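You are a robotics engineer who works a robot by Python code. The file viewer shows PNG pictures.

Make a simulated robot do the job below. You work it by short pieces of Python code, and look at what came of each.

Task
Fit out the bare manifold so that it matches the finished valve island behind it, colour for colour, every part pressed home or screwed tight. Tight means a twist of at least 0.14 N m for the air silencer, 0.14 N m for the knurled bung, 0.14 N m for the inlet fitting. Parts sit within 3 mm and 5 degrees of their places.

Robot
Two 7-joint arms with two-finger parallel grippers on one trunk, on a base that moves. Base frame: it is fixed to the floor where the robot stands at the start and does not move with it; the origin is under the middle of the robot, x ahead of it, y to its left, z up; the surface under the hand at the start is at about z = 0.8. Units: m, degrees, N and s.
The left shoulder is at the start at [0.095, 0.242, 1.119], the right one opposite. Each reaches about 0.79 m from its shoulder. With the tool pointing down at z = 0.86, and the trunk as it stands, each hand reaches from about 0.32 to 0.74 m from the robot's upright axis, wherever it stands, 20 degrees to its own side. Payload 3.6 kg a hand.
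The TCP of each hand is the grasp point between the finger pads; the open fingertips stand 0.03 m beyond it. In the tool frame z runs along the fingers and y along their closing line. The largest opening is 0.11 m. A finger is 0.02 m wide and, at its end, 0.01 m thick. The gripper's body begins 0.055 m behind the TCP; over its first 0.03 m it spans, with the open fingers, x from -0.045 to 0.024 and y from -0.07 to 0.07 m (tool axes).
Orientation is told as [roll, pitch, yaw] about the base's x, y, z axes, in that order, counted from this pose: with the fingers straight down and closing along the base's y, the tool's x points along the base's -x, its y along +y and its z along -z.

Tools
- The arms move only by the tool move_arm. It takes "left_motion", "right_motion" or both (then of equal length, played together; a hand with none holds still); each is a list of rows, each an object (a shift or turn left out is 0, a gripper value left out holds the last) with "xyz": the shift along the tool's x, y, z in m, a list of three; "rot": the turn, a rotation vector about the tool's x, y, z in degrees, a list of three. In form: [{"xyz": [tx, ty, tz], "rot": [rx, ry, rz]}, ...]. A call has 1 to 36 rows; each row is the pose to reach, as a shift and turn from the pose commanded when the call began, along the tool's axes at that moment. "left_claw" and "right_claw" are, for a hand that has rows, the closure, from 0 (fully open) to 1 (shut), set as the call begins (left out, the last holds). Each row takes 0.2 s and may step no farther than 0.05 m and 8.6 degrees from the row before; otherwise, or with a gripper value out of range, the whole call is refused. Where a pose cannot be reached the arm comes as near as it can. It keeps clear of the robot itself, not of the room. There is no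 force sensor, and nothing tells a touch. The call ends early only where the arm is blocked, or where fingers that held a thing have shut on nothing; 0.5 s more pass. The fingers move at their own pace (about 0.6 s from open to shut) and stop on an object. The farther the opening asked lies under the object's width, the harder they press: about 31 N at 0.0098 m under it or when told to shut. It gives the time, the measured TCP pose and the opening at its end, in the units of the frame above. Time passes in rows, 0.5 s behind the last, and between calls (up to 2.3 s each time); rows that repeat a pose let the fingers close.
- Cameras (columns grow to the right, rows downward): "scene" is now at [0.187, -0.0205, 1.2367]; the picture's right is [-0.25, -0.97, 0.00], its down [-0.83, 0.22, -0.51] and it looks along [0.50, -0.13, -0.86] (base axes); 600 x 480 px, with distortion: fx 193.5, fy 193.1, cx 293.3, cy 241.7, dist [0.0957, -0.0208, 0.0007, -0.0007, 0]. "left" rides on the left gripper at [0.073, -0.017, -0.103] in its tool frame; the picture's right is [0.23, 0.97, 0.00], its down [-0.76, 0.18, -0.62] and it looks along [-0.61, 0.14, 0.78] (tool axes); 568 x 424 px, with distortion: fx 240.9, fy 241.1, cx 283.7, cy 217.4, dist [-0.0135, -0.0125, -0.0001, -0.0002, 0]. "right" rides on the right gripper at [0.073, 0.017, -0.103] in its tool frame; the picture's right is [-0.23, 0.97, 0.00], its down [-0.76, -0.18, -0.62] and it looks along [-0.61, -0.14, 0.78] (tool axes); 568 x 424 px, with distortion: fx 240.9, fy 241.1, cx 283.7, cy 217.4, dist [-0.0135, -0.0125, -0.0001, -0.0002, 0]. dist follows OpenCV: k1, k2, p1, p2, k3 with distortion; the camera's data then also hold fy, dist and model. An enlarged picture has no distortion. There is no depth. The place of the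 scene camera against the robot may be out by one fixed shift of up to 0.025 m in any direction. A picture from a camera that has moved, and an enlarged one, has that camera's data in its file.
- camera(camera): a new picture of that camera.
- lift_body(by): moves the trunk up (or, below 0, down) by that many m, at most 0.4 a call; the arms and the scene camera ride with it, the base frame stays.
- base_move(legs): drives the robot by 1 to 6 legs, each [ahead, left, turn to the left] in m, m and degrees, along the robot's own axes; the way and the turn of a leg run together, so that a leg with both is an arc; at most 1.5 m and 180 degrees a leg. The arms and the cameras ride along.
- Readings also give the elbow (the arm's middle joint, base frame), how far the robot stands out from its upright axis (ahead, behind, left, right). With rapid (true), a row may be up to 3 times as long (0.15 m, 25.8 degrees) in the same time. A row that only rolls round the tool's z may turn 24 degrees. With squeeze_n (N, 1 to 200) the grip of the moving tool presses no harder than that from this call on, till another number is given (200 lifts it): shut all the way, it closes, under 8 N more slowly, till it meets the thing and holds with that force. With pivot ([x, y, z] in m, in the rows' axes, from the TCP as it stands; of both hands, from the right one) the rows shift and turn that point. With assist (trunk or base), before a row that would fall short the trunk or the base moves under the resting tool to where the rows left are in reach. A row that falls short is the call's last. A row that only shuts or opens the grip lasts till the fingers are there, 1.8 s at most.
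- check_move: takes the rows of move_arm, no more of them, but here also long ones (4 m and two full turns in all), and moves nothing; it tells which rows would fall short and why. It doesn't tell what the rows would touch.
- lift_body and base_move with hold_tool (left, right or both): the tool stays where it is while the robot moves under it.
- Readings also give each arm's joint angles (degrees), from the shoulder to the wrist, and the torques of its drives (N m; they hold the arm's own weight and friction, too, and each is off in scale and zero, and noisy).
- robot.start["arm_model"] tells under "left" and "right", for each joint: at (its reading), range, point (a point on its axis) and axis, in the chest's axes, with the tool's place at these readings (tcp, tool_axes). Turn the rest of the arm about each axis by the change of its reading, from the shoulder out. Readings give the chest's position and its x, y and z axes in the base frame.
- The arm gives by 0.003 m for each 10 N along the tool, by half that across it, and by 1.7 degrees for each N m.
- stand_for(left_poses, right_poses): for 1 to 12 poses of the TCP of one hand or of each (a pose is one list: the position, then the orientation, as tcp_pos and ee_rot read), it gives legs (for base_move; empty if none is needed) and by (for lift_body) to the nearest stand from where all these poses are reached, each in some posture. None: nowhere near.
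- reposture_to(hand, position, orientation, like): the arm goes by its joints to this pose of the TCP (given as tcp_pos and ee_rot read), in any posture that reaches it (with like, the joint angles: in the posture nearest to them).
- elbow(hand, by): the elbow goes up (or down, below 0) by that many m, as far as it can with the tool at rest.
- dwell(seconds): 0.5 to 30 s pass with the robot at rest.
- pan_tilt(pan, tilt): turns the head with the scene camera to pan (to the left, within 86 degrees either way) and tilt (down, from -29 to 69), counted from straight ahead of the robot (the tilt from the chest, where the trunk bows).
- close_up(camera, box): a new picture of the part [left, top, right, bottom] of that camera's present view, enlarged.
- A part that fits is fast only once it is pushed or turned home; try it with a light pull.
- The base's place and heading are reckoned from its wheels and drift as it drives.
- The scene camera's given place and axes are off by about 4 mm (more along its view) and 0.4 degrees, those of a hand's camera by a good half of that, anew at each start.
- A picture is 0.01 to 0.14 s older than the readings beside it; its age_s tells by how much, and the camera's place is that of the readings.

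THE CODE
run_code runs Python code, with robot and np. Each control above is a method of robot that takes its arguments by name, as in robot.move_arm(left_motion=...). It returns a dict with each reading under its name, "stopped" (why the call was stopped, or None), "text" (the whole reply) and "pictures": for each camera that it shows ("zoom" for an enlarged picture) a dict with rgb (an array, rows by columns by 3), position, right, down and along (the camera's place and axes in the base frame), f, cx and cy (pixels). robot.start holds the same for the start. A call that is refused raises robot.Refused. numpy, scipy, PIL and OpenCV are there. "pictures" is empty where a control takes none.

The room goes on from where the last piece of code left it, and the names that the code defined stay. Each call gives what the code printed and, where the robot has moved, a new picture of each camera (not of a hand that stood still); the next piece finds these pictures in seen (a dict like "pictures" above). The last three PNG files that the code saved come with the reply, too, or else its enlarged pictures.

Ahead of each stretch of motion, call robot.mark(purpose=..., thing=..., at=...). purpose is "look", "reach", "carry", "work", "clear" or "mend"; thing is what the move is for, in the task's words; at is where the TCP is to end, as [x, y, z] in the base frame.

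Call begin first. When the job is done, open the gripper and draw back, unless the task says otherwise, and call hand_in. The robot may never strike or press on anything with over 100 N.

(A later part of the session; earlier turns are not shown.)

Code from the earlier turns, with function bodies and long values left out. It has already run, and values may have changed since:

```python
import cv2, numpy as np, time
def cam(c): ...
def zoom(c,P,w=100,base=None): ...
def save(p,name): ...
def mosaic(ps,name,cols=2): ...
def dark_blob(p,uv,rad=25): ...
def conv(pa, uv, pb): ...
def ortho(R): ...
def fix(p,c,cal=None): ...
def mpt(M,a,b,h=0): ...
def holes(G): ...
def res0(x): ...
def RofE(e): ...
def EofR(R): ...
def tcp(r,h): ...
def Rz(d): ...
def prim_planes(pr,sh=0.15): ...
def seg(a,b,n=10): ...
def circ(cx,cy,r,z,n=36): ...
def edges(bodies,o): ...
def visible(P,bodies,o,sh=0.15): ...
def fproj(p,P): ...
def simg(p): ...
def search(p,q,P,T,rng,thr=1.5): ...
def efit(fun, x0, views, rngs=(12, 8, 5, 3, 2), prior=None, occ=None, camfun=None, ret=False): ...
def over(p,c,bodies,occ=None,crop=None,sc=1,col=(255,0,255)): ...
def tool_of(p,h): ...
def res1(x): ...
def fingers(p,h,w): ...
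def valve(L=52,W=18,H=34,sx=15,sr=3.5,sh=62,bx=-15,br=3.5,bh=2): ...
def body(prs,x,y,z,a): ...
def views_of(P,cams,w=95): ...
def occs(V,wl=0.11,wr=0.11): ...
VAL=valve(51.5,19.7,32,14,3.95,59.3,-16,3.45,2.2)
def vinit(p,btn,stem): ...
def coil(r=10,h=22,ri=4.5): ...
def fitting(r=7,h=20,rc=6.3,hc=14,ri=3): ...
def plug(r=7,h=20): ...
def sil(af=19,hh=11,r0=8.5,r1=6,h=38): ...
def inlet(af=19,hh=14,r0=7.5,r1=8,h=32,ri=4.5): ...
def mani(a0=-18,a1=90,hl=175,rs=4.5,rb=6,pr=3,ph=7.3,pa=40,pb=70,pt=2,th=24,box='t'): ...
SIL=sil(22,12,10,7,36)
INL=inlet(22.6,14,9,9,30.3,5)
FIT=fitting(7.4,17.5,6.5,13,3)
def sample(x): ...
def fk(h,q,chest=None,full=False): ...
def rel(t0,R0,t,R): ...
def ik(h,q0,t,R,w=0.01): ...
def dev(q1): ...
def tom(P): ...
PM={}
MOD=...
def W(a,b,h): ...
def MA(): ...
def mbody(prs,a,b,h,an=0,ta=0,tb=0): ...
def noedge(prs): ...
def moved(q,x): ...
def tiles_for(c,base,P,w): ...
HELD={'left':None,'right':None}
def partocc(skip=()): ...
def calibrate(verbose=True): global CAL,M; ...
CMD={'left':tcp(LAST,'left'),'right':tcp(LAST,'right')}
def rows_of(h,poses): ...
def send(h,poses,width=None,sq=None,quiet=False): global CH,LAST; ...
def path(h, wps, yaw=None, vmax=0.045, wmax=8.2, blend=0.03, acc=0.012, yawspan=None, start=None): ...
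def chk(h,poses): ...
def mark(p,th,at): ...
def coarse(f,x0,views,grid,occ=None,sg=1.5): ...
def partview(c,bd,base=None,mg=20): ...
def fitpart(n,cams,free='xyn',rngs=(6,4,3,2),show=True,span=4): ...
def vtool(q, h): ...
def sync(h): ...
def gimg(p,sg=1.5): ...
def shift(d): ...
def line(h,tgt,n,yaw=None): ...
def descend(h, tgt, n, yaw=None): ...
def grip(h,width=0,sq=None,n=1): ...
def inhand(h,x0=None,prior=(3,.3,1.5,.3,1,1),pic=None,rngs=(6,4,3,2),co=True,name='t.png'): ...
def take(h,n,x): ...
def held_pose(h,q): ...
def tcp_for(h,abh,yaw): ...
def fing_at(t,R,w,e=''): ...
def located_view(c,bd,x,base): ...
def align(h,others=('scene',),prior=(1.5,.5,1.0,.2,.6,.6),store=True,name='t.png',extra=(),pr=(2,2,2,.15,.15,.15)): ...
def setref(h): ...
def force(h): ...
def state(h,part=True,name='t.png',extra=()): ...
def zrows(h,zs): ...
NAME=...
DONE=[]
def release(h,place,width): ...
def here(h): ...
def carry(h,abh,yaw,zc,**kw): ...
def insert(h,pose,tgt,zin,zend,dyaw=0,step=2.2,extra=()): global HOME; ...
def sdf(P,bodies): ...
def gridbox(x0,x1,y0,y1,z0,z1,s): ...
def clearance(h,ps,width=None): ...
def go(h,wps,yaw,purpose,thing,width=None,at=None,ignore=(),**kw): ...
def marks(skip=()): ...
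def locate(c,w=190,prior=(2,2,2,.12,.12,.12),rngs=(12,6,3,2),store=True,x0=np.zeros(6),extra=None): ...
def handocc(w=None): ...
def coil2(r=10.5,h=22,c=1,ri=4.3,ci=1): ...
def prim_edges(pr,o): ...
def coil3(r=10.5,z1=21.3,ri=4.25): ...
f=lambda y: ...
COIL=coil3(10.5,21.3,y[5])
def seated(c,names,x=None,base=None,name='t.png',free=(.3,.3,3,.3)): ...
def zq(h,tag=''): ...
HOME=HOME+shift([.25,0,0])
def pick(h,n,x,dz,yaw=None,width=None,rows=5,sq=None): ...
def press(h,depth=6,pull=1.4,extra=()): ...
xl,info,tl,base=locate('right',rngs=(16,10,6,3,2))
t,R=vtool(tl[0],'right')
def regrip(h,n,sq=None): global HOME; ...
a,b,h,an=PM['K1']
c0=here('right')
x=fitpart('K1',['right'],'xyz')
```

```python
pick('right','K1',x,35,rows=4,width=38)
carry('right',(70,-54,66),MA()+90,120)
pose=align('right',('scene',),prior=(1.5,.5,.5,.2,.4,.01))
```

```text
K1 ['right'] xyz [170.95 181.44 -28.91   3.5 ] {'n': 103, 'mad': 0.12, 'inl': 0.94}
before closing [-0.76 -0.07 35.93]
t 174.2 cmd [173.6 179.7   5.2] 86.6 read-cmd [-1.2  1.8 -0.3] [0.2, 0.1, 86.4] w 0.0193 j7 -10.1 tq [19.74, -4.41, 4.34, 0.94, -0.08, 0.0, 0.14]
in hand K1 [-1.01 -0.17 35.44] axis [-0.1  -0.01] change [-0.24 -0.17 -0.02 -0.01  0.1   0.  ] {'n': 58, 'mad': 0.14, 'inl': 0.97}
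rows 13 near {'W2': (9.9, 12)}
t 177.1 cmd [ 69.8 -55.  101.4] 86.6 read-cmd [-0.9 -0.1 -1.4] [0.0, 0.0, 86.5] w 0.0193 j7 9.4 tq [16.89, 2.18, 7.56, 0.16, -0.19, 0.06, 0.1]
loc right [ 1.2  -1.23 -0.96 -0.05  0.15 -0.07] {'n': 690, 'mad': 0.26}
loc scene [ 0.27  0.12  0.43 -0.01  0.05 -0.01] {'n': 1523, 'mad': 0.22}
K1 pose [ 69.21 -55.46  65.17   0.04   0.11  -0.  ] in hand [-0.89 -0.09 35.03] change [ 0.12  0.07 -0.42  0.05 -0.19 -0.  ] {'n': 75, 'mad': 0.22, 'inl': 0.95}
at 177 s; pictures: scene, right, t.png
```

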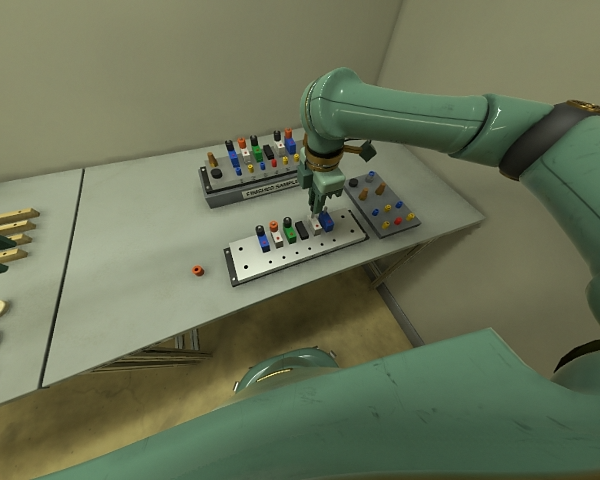

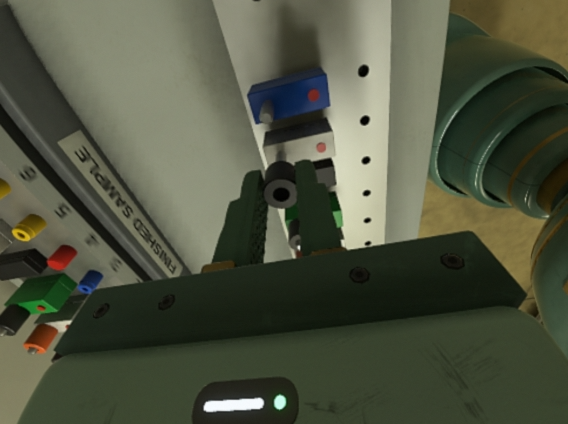

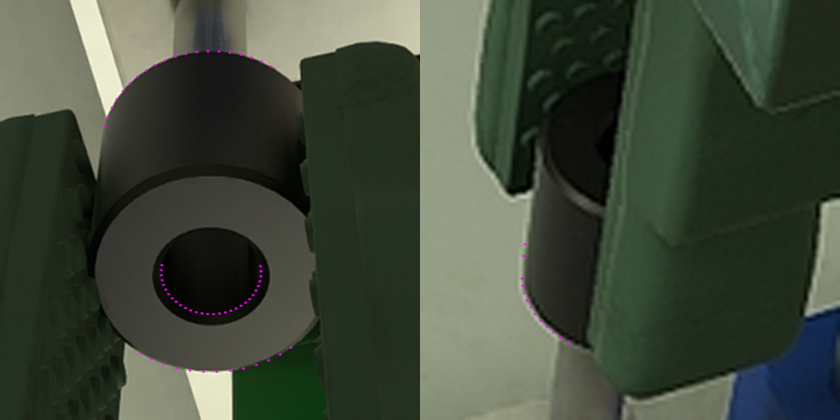

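```python
p=insert('right',pose,(70,-54,32),30,22,0,step=2.7)
assert p[2]<56
mark('work','black coil',HOME)
send('right',zrows('right',[18,13,8,4,1,-1.5,-4,-6,-7,-4,-1]),quiet=True);p=state('right',name='s.png')
assert p[2]<32.8
release('right',[70,-54,32,0],36)
a,b,h,an=PM['O1'];c0=here('right')
go('right',[(c0[0],c0[1],116),(a,b,112),(a,b,35)],None,'reach','orange coil',at=(a,b,5))
x=fitpart('O1',['right'],'xyz');print(tom(tool_of(cam('right'),'right')[0]))
```

```text
give vis [0.19 0.89 0.89] read [-0.09  0.29  1.37] F [-0.  1.  0.] {'n': 647, 'mad': 0.32} tool [ 70.19 -53.95  89.92]
  part if not slipped [ 70.12 -53.12  54.89   0.02   0.22   0.01]
  slip [-0.03 -0.03  0.06  0.01  0.02  0.  ] {'n': 63, 'mad': 0.14, 'inl': 0.97}
  give vis [0.09 0.76 0.89] read [1.89 0.6  0.77] F [ 2.  2. -3.] {'n': 897, 'mad': 0.32} tool [ 70.09 -54.07  66.92]
  part if not slipped [ 70.01 -53.28  31.89   0.05   0.24   0.05]
  slip [-0.    0.01  0.04  0.    0.    0.  ] {'n': 13, 'mad': 0.14, 'inl': 0.92}
rows 13 near {'W2': (4.2, 0), 'K1': (7.5, 0)}
t 184.7 cmd [ 50.7 263.5  35. ] 86.6 read-cmd [1.9 2.2 0.8] [0.2, 0.1, 86.5] w 0.036 j7 22.3 tq [17.12, -4.44, 6.49, 0.87, -0.2, -0.01, 0.14]
O1 ['right'] xyz [ 49.14 263.41 -29.62   3.5 ] {'n': 108, 'mad': 0.16, 'inl': 0.97}
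[ 51.4034 264.5817  36.8865]
at 185 s; pictures: scene, right, s.png, t.png
```

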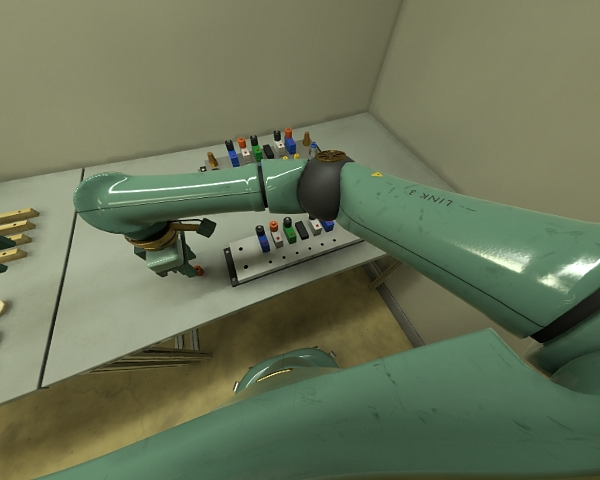

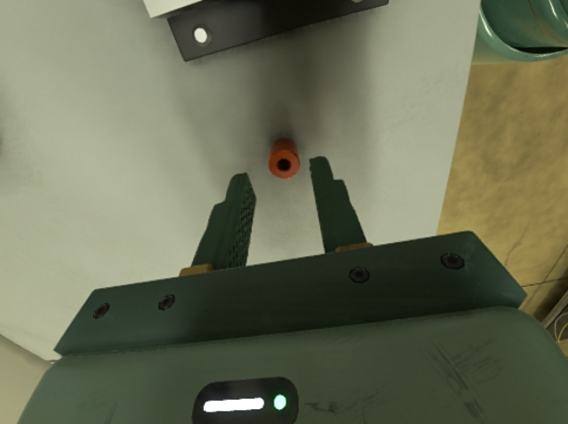

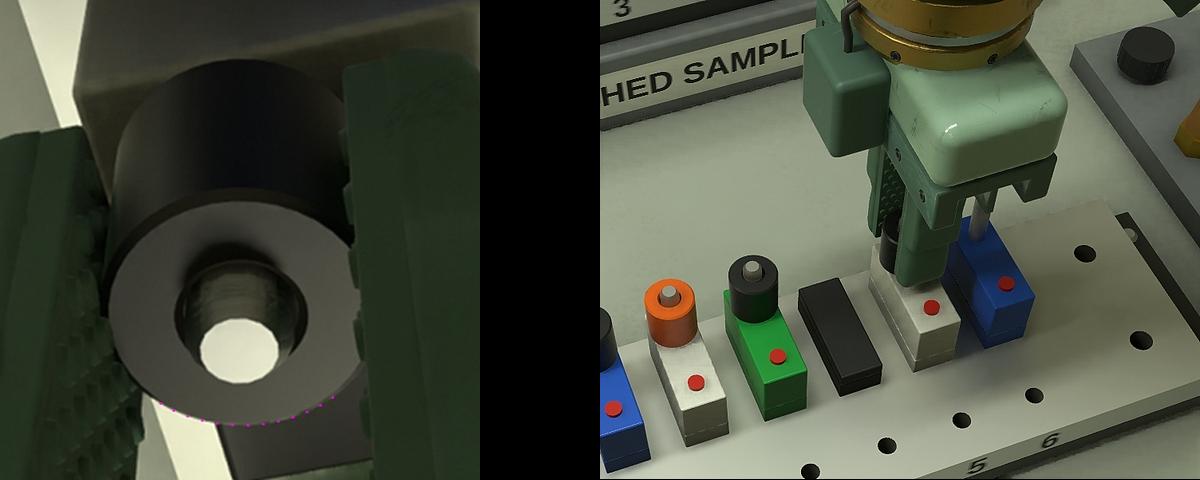

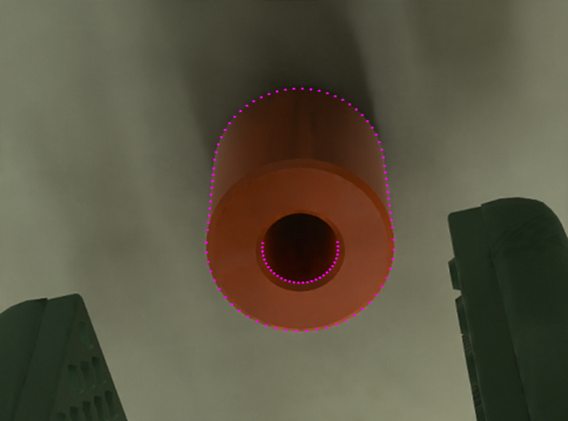

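```python
pick('right','O1',x,35,rows=4)
carry('right',(70,-90,66),MA()+90,120)
pose=align('right',('scene',),prior=(1.5,.5,.5,.2,.4,.01))
```

```text
O1 ['right'] xyz [ 48.47 263.93 -29.63   3.5 ] {'n': 109, 'mad': 0.17, 'inl': 0.83}
before closing [ 0.02 -0.33 35.35]
t 187.2 cmd [ 48.4 262.3   3.5] 86.6 read-cmd [1.  2.4 1.9] [0.2, 0.1, 86.5] w 0.0198 j7 19.8 tq [16.21, -5.0, 5.85, 0.91, -0.12, -0.05, 0.09]
in hand O1 [ 0.61 -0.06 35.2 ] axis [ 0.07 -0.04] change [ 0.59 -0.06  0.03 -0.04 -0.07 -0.  ] {'n': 60, 'mad': 0.27, 'inl': 0.82}
rows 15 near {'B2': (9.9, 14)}
t 190.6 cmd [ 69.9 -89.4 101.2] 86.6 read-cmd [-0.4  3.6  2. ] [0.1, 0.0, 86.5] w 0.0198 j7 5.2 tq [16.03, 2.46, 7.3, 0.22, -0.19, 0.05, 0.09]
loc right [-0.42 -0.38  0.17  0.08  0.01  0.07] {'n': 567, 'mad': 0.27}
loc scene [ 0.26  0.07  0.44 -0.01  0.05 -0.02] {'n': 1544, 'mad': 0.23}
O1 pose [ 70.03 -88.03  67.67   0.07   0.24  -0.37] in hand [ 0.46 -0.05 35.2 ] change [-0.16  0.01 -0.01  0.01 -0.35  0.  ] {'n': 86, 'mad': 0.13, 'inl': 0.94}
at 191 s; pictures: scene, right, t.png
```

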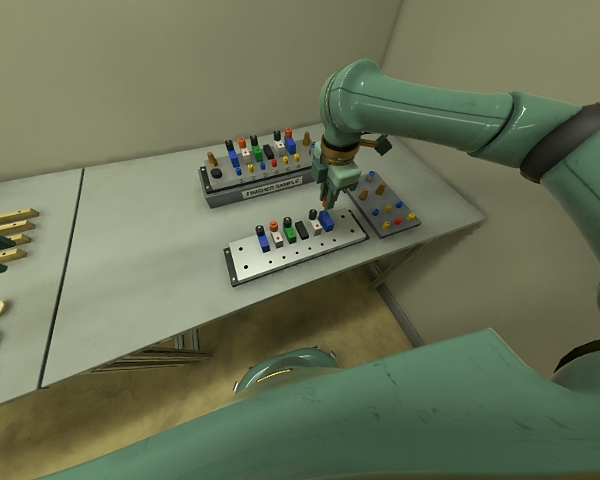

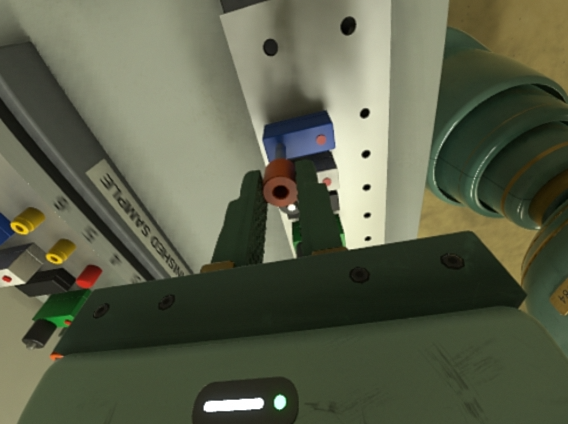

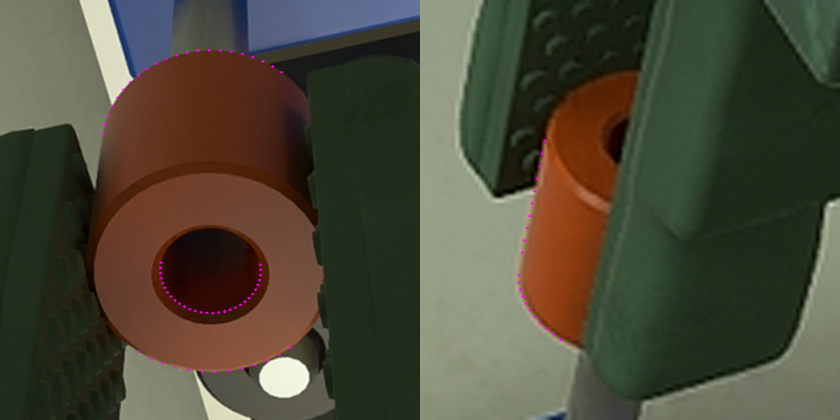

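```python
p=insert('right',pose,(70,-89.7,32),30,22,0,step=2.7)
assert p[2]<56
mark('work','orange coil',HOME)
send('right',zrows('right',[18,13,8,4,1,-1.5,-4,-6,-7,-4,-1]),quiet=True);p=state('right',name='s.png')
assert p[2]<32.8
release('right',[70,-90,32,0],32)
a,b,h,an=PM['FB1'];c0=here('right')
go('right',[(c0[0],c0[1],116),(a,b,90),(a,b,44)],MA(),'reach','blue fitting',at=(a,b,19.5))
x=fitpart('FB1',['right'],'xyz');print(tom(tool_of(cam('right'),'right')[0]))
p=partview('right',mbody(FIT,*x));ps_=partview('scene',mbody(FIT,*PM['FY2']))
mosaic([cv2.resize(p['rgb'],None,fx=1.5,fy=1.5),over(p,'right',[mbody(FIT,*x)],sc=1.5)],'t.png')
```

```text
give vis [-0.36 -0.31 -0.68] read [ 0.06 -0.53 -2.03] F [0. 0. 1.] {'n': 447, 'mad': 0.27} tool [ 69.72 -89.52  88.52]
  part if not slipped [ 69.67 -89.99  53.32   0.01   0.19  -0.4 ]
  slip [-0.01 -0.01  0.05  0.01  0.02  0.  ] {'n': 65, 'mad': 0.15, 'inl': 1.0}
  give vis [ 0.15 -0.25  1.28] read [ 0.65 -0.4   1.17] F [ 1.  0. -3.] {'n': 579, 'mad': 0.29} tool [ 70.22 -89.46  67.47]
  part if not slipped [ 70.26 -89.95  32.28   0.1    0.05  -0.38]
  slip [ 0.01 -0.03  0.05  0.01  0.03  0.  ] {'n': 35, 'mad': 0.24, 'inl': 0.97}
rows 15 near {'B2': (4.4, 0), 'O1': (5.3, 0)}
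t 198.7 cmd [  46. -250.   44.] -3.4 read-cmd [ 0.7  0.8 -0.7] [0.3, 0.2, -3.6] w 0.0318 j7 61.1 tq [13.83, 4.67, 7.12, 0.07, -0.17, 0.04, 0.1]
FB1 ['right'] xyz [  45.37 -250.18  -14.89    0.  ] {'n': 107, 'mad': 0.38, 'inl': 0.62}
[  44.9317 -249.9477   42.8782]
at 199 s; pictures: scene, right, s.png, t.png
```

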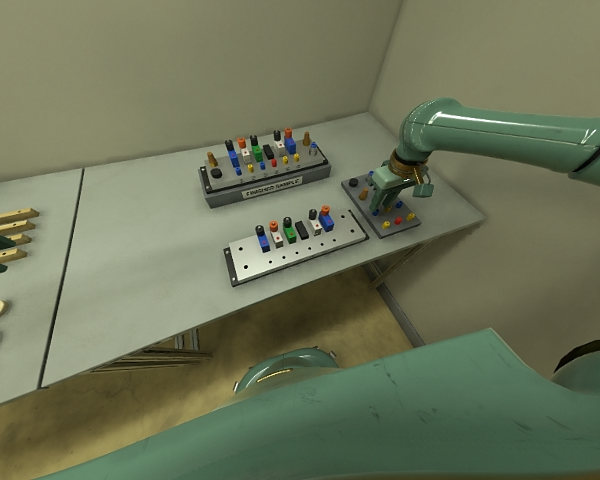

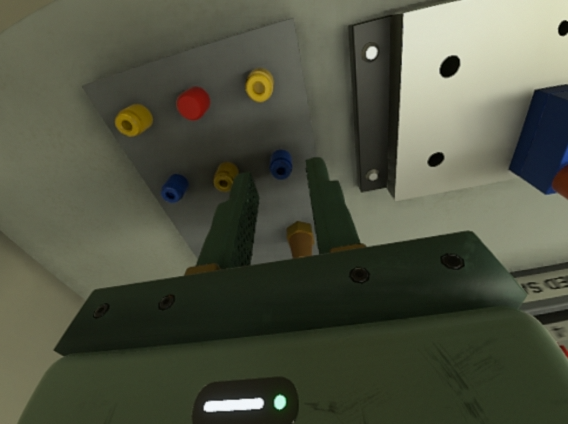

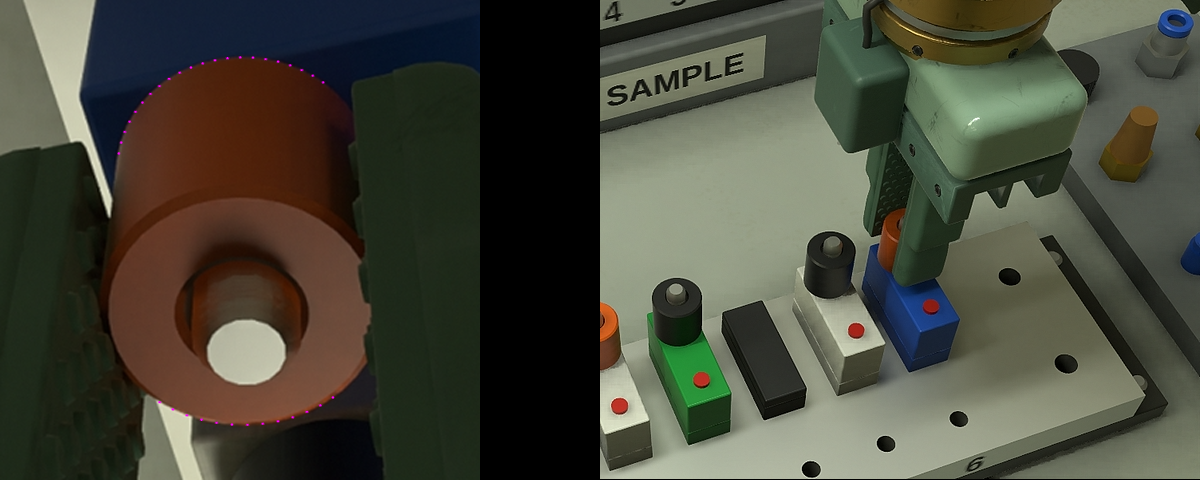

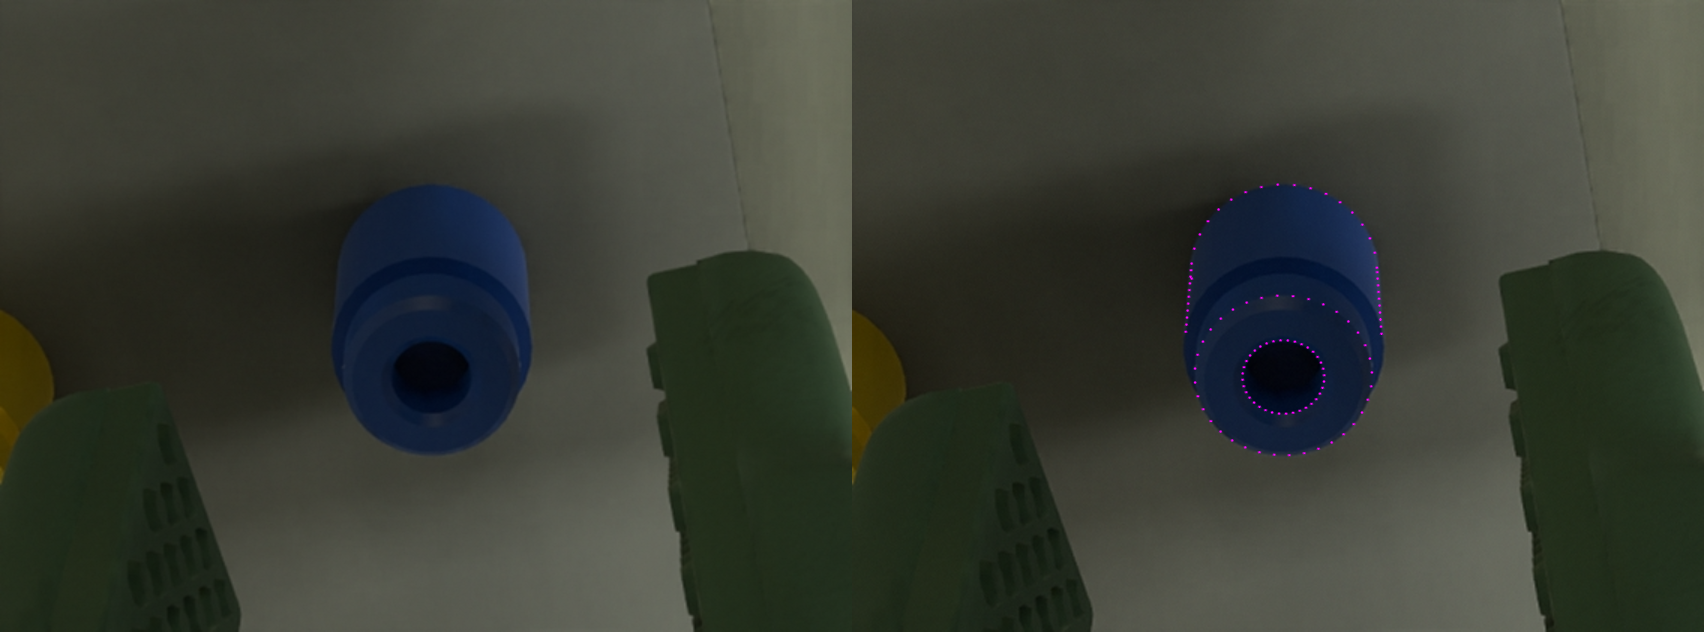

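```python
def fit3(r=7.5,z0=.3,rc=6.5,z1=17.3,ri=2.9): return [('cyl',0,0,r,r,z0,13,'s'),('cyl',0,0,rc,rc,13,z1,''),('arc',r,z0,-1,80),('arc',rc,z1,1,75),('arc',ri,z1,1,100)]
def plug3(r=7.5,z0=.3,z1=16): return [('cyl',0,0,r,r,z0,z1,'s'),('arc',r,z0,-1,80),('arc',r,z1,1,95)]
xl,info,tl,base=locate('right',rngs=(16,10,6,3,2));print(xl,info)
xs,info,_,bs=locate('scene',w=120,rngs=(6,3,2));print(xs,info)
ims=[]
for n in('FB1','FY2','FY3','FB2','FR'):
    bd=mbody(MOD[n],*PM[n]);V=[(None,located_view('right',bd,xl,base)),(None,located_view('scene',bd,xs,bs))]
    md,d0,pr=(plug3,[7.5,.3,16],[.5,.01,2]) if n=='FR' else (fit3,[7.5,.3,6.5,17.3,2.9],[.5,.01,1,1,1])
    f=lambda y:[mbody(md(*y[3:]),*y[:3])]
    y,info=efit(f,[*PM[n][:3],*d0],V,occ=handocc()+partocc([n]),prior=[3,3,3]+pr,rngs=(8,5,3,2));print(n,y.round(2),info);ims+=[over(p,None,f(y),crop=300) for c,p in V]
mosaic(ims[::2]+ims[1::2],'t.png',5)
```

```text
[ 0.5912  0.3588  0.743  -0.0199  0.0255 -0.0174] {'n': 252, 'mad': 0.34}
[ 0.2012  0.1075  0.4108 -0.0055  0.0497 -0.0211] {'n': 1538, 'mad': 0.23}
FB1 [  45.8  -249.83  -13.89    7.54    0.3     6.45   17.47    2.91] {'n': 178, 'mad': 0.11, 'inl': 0.93}
FY2 [  -4.11 -249.69  -13.46    7.5     0.3     6.51   17.06    2.97] {'n': 214, 'mad': 0.15, 'inl': 0.96}
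FY3 [  -4.3  -329.02  -13.25    7.46    0.3     6.46   17.41    2.92] {'n': 220, 'mad': 0.14, 'inl': 0.99}
FB2 [  45.24 -328.98  -13.2     7.39    0.3     6.32   17.51    2.9 ] {'n': 220, 'mad': 0.2, 'inl': 0.89}
FR [  -4.21 -289.46  -13.7     7.46    0.3    16.2 ] {'n': 160, 'mad': 0.25, 'inl': 0.89}
at 199 s; pictures: t.png
```

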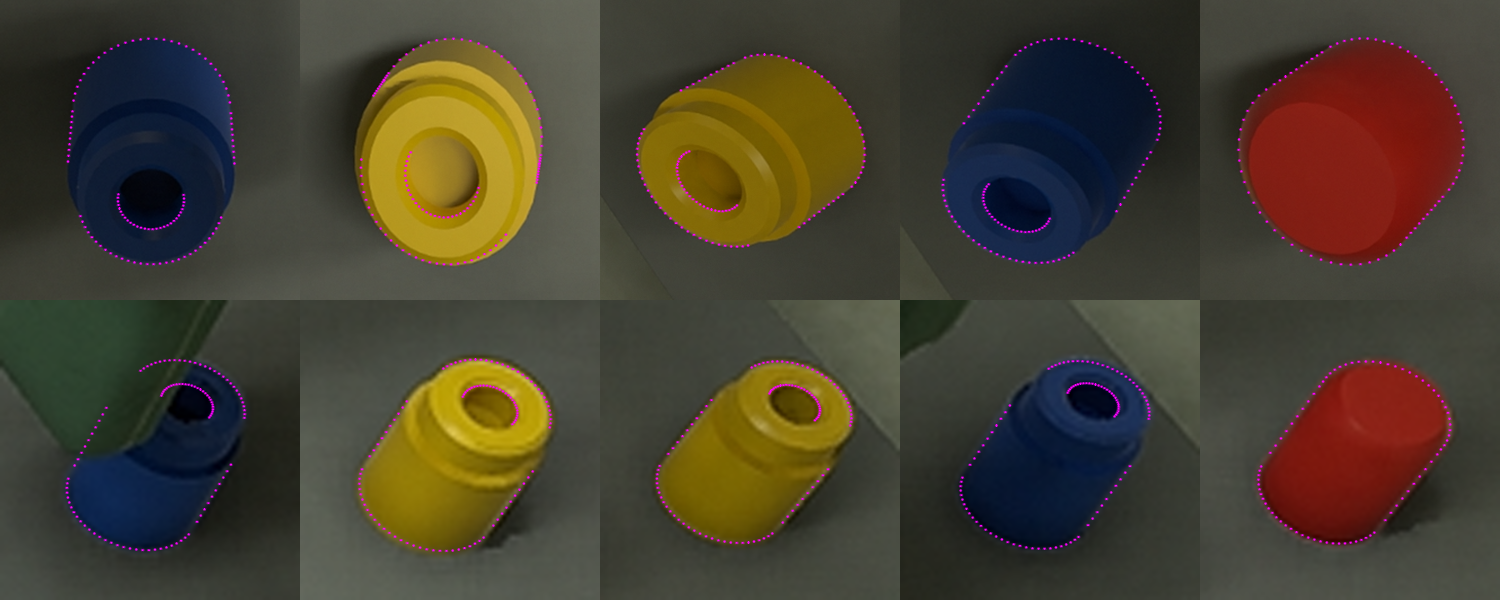

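```python
SP=[('cyl',0,0,3.7,3.7,-13,0,'')]
FIT=fit3(7.5,.3,6.48,17.35,2.92)+SP;PLUG=plug3(7.5,.3,16.2)+SP
for n in('FB1','FB2','FY1','FY2','FY3'): MOD[n]=FIT
MOD['FR']=PLUG
x=fitpart('FB1',['right'],'xyz',show=False)
pick('right','FB1',x,32.5,rows=4)
carry('right',(0,90,19),MA(),82,ignore=('tray',))
pose=align('right',('scene',),prior=(1.5,.5,.7,.2,.6,.01))
```

```text
FB1 ['right'] xyz [  45.06 -250.09  -14.13    0.  ] {'n': 110, 'mad': 0.11, 'inl': 0.95}
FB1 ['right'] xyz [  45.08 -249.68  -12.83    0.  ] {'n': 108, 'mad': 0.17, 'inl': 0.87}
before closing [ 0.54  0.53 31.96]
t 200.5 cmd [  46.1 -250.1   19.5] -3.4 read-cmd [ 0.5 -0.  -2.2] [0.2, 0.2, -3.6] w 0.0135 j7 58.9 tq [13.91, 5.38, 6.83, 0.14, -0.07, 0.05, 0.14]
in hand FB1 [ 0.55 -0.11 32.21] axis [-0.15 -0.01] change [ 0.01 -0.11 -0.02 -0.01  0.15  0.  ] {'n': 60, 'mad': 0.36, 'inl': 0.75}
rows 14 near {'tray': (3.5, 0)}
t 203.8 cmd [ 0.5 90.1 51.2] -3.4 read-cmd [ 1.9  1.7 -1.9] [0.2, 0.2, -3.6] w 0.0135 j7 120.5 tq [16.24, -0.25, 6.68, 0.81, -0.2, 0.08, 0.15]
loc right [ 1.12  0.72 -0.62  0.05 -0.03 -0.02] {'n': 1017, 'mad': 0.23}
loc scene [-0.17 -0.29  0.4   0.03  0.01 -0.01] {'n': 875, 'mad': 0.17}
FB1 pose [ 1.76 90.78 17.46 -0.12  0.43 -0.16] in hand [ 0.6  -0.08 32.07] change [ 0.05  0.03 -0.14 -0.    0.18  0.  ] {'n': 112, 'mad': 0.2, 'inl': 0.93}
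at 204 s; pictures: scene, right, t.png
```

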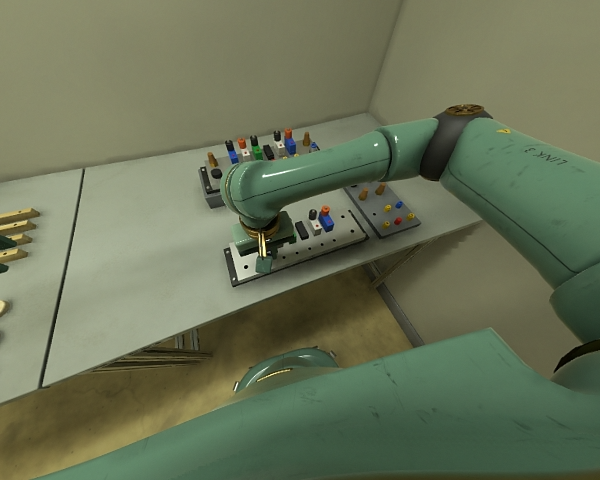

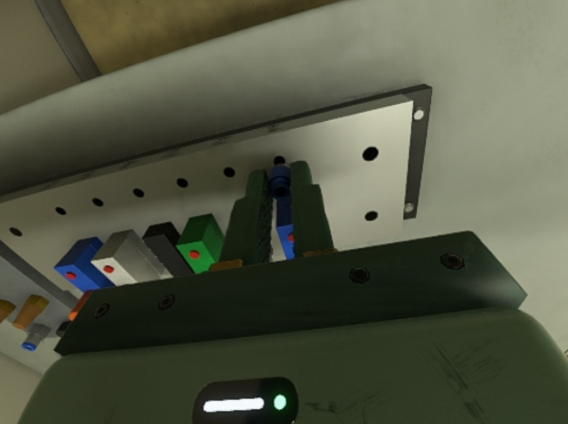

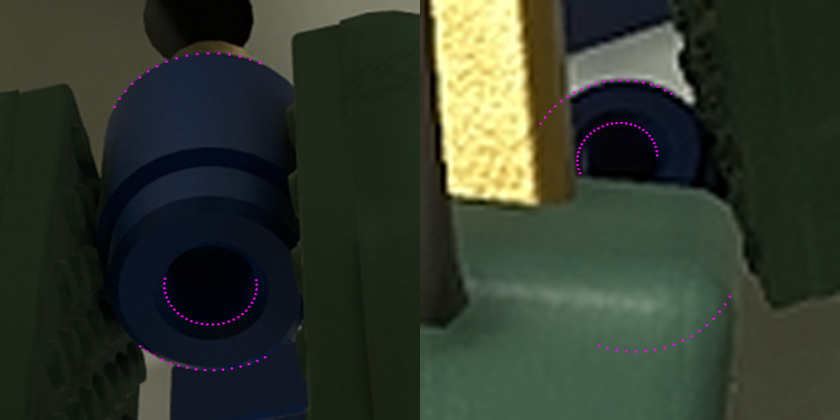

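```python
p=insert('right',pose,(0,90,0),12.5,4,0,step=2.2)
```

```text
give vis [-0.82 -0.35  2.  ] read [-0.57 -0.46  1.76] F [-3. -2. -1.] {'n': 1067, 'mad': 0.28} tool [-0.16 89.65 38.07]
  part if not slipped [-0.74 89.71  6.   -0.13  0.29 -0.27]
  slip [-0.02  0.01  0.05 -0.    0.02  0.  ] {'n': 59, 'mad': 0.12, 'inl': 1.0}
at 205 s; pictures: scene, right, t.png
```

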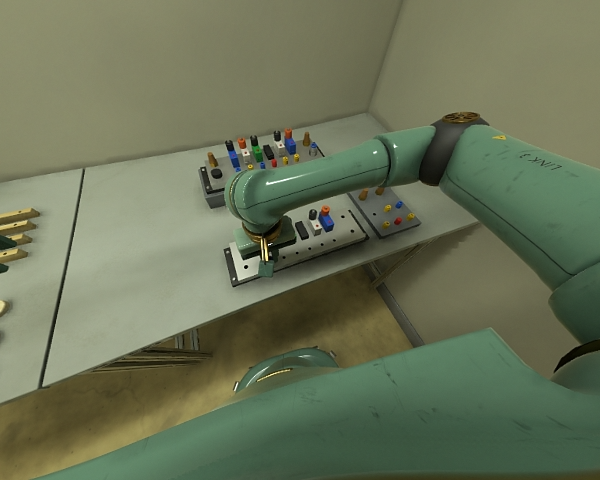

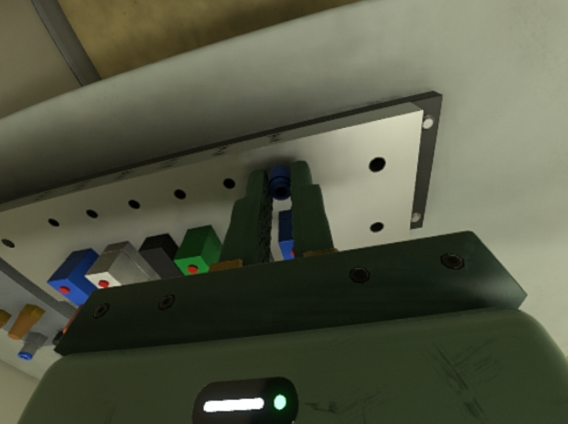

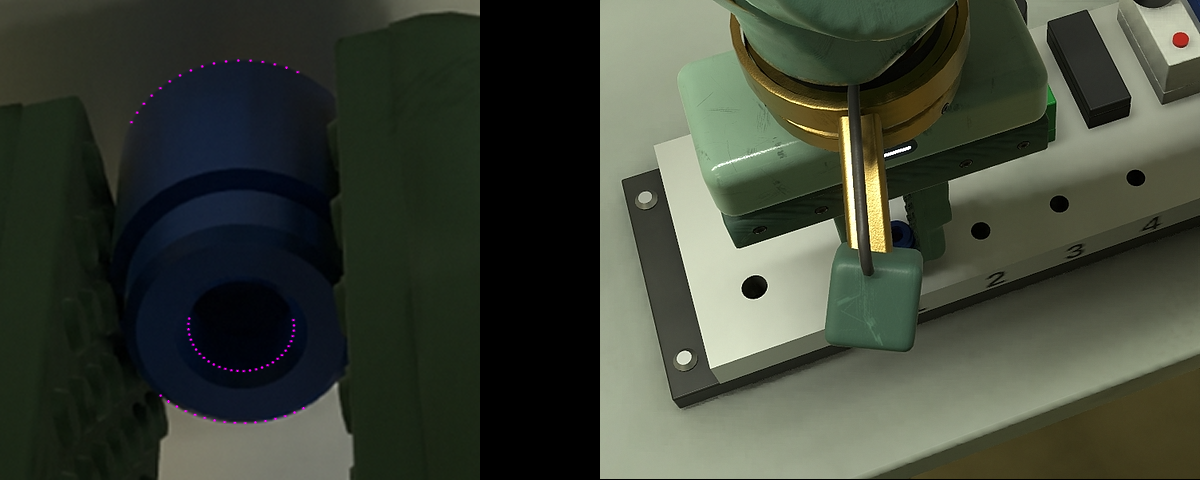

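```python
ok=press('right',depth=6.5)
```

```text
pressed
  give vis [-0.3   0.09  6.72] read [-0.54  0.84  7.46] F [ -2.   0. -14.] {'n': 1117, 'mad': 0.27} tool [ 0.35 90.09 32.29]
  part if not slipped [-0.22 90.12  0.22 -0.18  0.29 -0.22]
  slip [-0.   -0.01  0.03 -0.    0.03  0.  ] {'n': 48, 'mad': 0.1, 'inl': 0.94}
pulled
  give vis [-0.24  0.07 -1.4 ] read [-0.44  0.85 -0.66] F [-3. -3.  7.] {'n': 1115, 'mad': 0.26} tool [ 0.41 90.07 32.29]
  part if not slipped [-0.22 90.11  0.23 -0.17  0.39 -0.22]
  slip [-0.01  0.01  0.04  0.    0.05 -0.  ] {'n': 49, 'mad': 0.14, 'inl': 0.96}
HOLDS 0.0
at 208 s; pictures: scene, right, t.png
```

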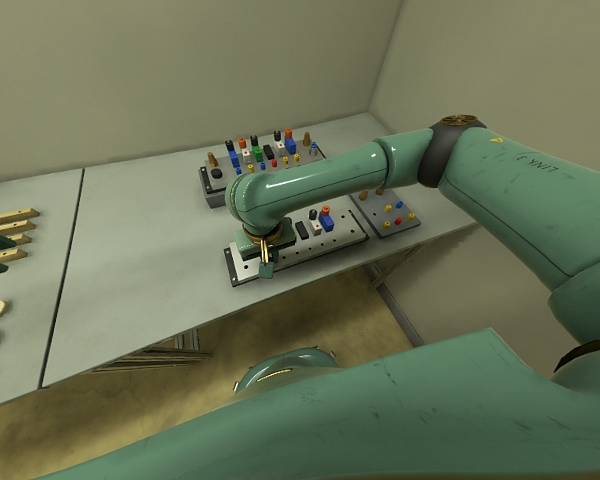

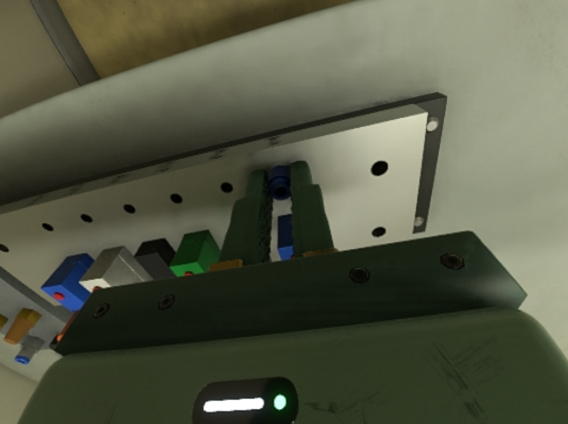

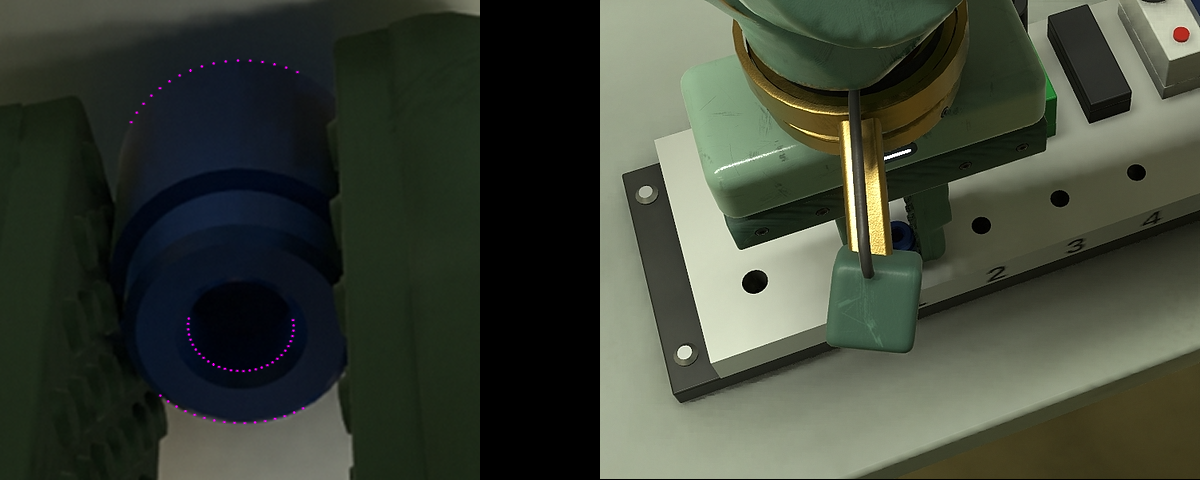

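```python
SP=[('cyl',0,0,3.7,3.7,-10.5,0,'')]
FIT=fit3(7.5,.3,6.48,17.35,2.92)+SP;PLUG=plug3(7.5,.3,16.2)+SP
for n in('FB1','FB2','FY1','FY2','FY3'): MOD[n]=FIT
MOD['FR']=PLUG
def to_tray(n,yaw,zc=74,zp=44,width=None,dz=32.5):
    a,b,h,an=PM[n];c0=here('right')
    go('right',[(c0[0],c0[1],zc),(a,b,zc-6),(a,b,zp)],yaw,'reach',NAME[n],at=(a,b,h+dz),width=width,ignore=('manifold',))
    x=fitpart(n,['right'],'xyzn' if MOD[n] in(SIL,INL) else 'xyz');print(tom(tool_of(cam('right'),'right')[0])); return x
release('right',[0,90,0,0],27)
x=to_tray('FY2',MA())
xs,info,_,bs=locate('scene',w=120,rngs=(6,3,2),store=False)
ims=[]
for nm,a0,h0 in(('sample',336.5,50),('mine',56,0)):
    for i in(0,1,2,4,5):
        f=lambda y:[mbody(VAL,*y[:3]),mbody(COIL[:3],y[0]+14,y[1],y[2]+y[3])]
        p=located_view('scene',f([a0,90-36*i,h0,32])[0],xs,bs)
        y,info=efit(f,[a0,90-36*i,h0,32],[(None,p)],prior=[5,5,.3,3],rngs=(8,5,3,2));print(nm,i+1,y.round(2),info);ims.append(over(p,None,f(y),crop=300))
mosaic(ims,'s.png',5)
```

```text
rows 13 near {'FB1': (5.8, 0), 'manifold': (5.8, 0)}
t 211.3 cmd [  -4. -250.   44.] -3.4 read-cmd [-1.5 -1.4  0.5] [0.3, 0.1, -3.7] w 0.0265 j7 63.1 tq [11.86, 6.2, 6.79, 0.28, -0.17, 0.0, 0.14]
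FY2 ['right'] xyz [  -4.21 -251.    -12.64   -0.  ] {'n': 108, 'mad': 0.11, 'inl': 0.92}
[  -6.3397 -252.5934   45.554 ]
sample 1 [336.8   89.94  49.97  32.29] {'n': 275, 'mad': 0.25, 'inl': 0.83}
sample 2 [336.61  53.93  50.02  32.34] {'n': 277, 'mad': 0.29, 'inl': 0.8}
sample 3 [336.77  17.83  49.98  32.21] {'n': 281, 'mad': 0.25, 'inl': 0.88}
sample 5 [336.57 -54.23  49.97  32.36] {'n': 276, 'mad': 0.29, 'inl': 0.82}
sample 6 [336.72 -90.35  49.91  32.37] {'n': 281, 'mad': 0.32, 'inl': 0.85}
mine 1 [55.93 90.03 -0.   32.01] {'n': 288, 'mad': 0.25, 'inl': 0.91}
mine 2 [56.03 54.15 -0.07 32.61] {'n': 290, 'mad': 0.2, 'inl': 0.87}
mine 3 [55.93 17.67 -0.07 32.16] {'n': 298, 'mad': 0.25, 'inl': 0.91}
mine 5 [ 55.94 -53.75   0.01  32.1 ] {'n': 294, 'mad': 0.28, 'inl': 0.85}
mine 6 [ 56.01 -89.87  -0.12  32.62] {'n': 302, 'mad': 0.26, 'inl': 0.95}
at 211 s; pictures: scene, right, t.png, s.png
```

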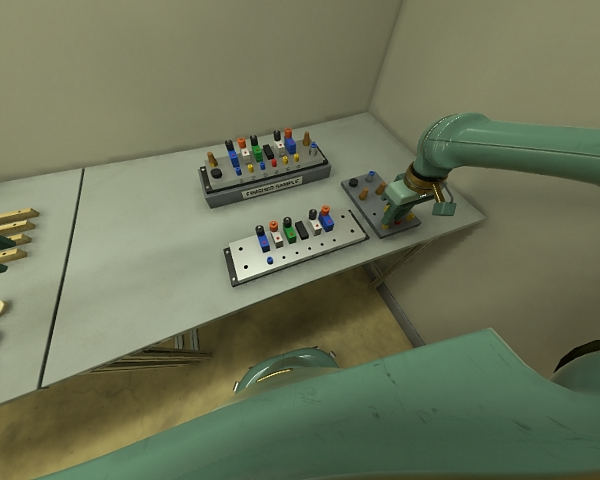

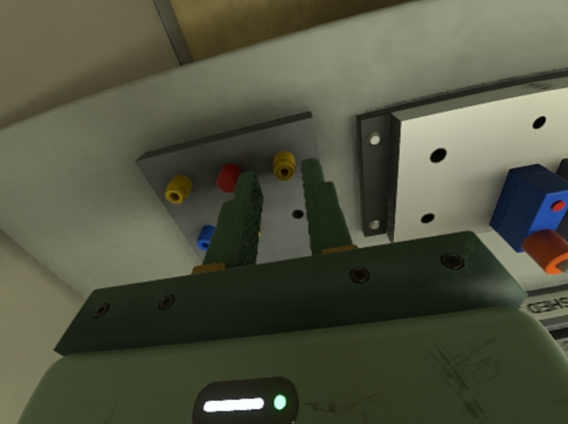

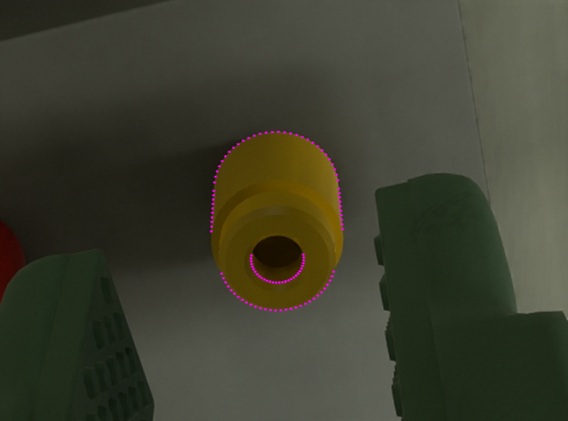

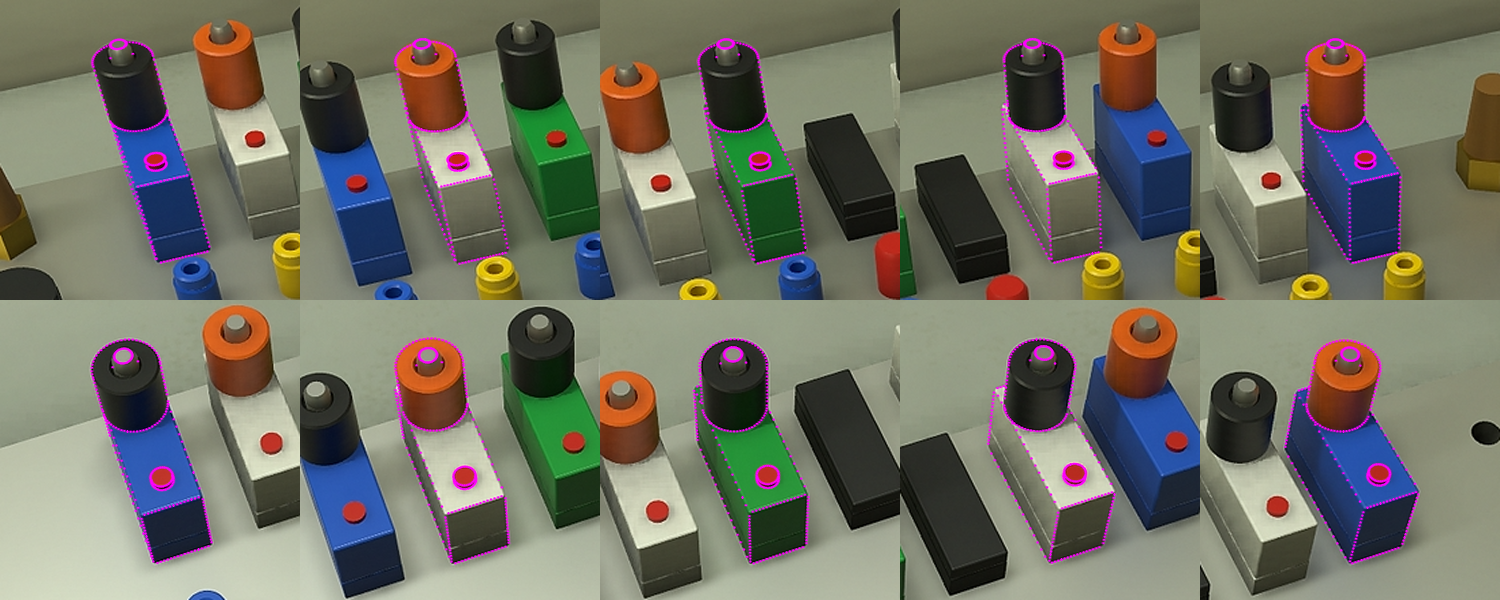

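```python
def do_fitting(n,x,b):
    pick('right',n,x,32.8,rows=4)
    carry('right',(0,b,17),MA(),78,ignore=('tray',))
    pose=align('right',('scene',),prior=(1.5,.5,.6,.2,.6,.01),name='a.png')
    assert np.hypot(pose[0],pose[1]-b)<5 and pose[2]>13
    p=insert('right',pose,(0,b,0),12.5,4,0,step=2.2)
    assert p[2]<7.2 and np.hypot(p[0],p[1]-b)<1.2
    return press('right',depth=6.5)
ok=do_fitting('FY2',x,54)
```

```text
FY2 ['right'] xyz [  -4.58 -250.2   -12.64   -0.  ] {'n': 109, 'mad': 0.24, 'inl': 0.83}
before closing [-0.33 -1.18 33.21]
t 213.0 cmd [  -1.9 -248.4   18.6] -3.4 read-cmd [-1.9 -0.3 -0.4] [0.3, 0.1, -3.7] w 0.0137 j7 61.9 tq [12.02, 5.77, 6.7, 0.17, -0.12, 0.05, 0.18]
in hand FY2 [-0.28 -0.07 33.01] axis [-0.03  0.  ] change [ 0.05 -0.07  0.    0.    0.03 -0.  ] {'n': 58, 'mad': 0.25, 'inl': 0.74}
rows 13 near {'tray': (1.8, 0)}
t 216.0 cmd [-0.3 54.1 50. ] -3.4 read-cmd [-2.4  0.2 -0.2] [0.3, 0.1, -3.7] w 0.0137 j7 118.4 tq [15.95, 0.45, 6.77, 0.6, -0.18, 0.02, 0.15]
loc right [-0.21 -0.49 -0.21  0.06 -0.06 -0.01] {'n': 721, 'mad': 0.25}
loc scene [-0.04 -0.17  0.22  0.01  0.02  0.  ] {'n': 700, 'mad': 0.17}
FY2 pose [-2.16 53.88 17.26 -0.15  0.27 -0.23] in hand [-0.35 -0.08 33.09] change [-0.07 -0.02  0.08 -0.    0.09  0.  ] {'n': 80, 'mad': 0.27, 'inl': 0.75}
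  give vis [-0.01 -0.55  1.79] read [0.21 0.52 1.16] F [-0. -2. -2.] {'n': 648, 'mad': 0.23} tool [-0.27 53.4  38.88]
  part if not slipped [ 0.   53.55  5.79 -0.15  0.25 -0.4 ]
  slip [-0.   -0.   -0.   -0.01  0.04  0.  ] {'n': 55, 'mad': 0.13, 'inl': 0.96}
pressed
  give vis [-0.21  0.08  6.74] read [-0.18  0.29  6.46] F [  4.   0. -18.] {'n': 555, 'mad': 0.22} tool [-0.48 54.03 33.33]
  part if not slipped [-0.23 54.12  0.24 -0.12  0.29 -0.3 ]
  slip [-0.    0.01 -0.    0.    0.08 -0.  ] {'n': 49, 'mad': 0.21, 'inl': 0.88}
pulled
  give vis [-0.16  0.11 -1.39] read [-0.08  0.4  -1.68] F [ 2. -2.  8.] {'n': 543, 'mad': 0.2} tool [-0.43 54.07 33.34]
  part if not slipped [-0.22 54.12  0.25 -0.13  0.36 -0.23]
  slip [ 0.    0.02 -0.07  0.    0.09 -0.  ] {'n': 44, 'mad': 0.2, 'inl': 0.98}
HOLDS 0.01
at 220 s; pictures: scene, right, a.png, t.png
```

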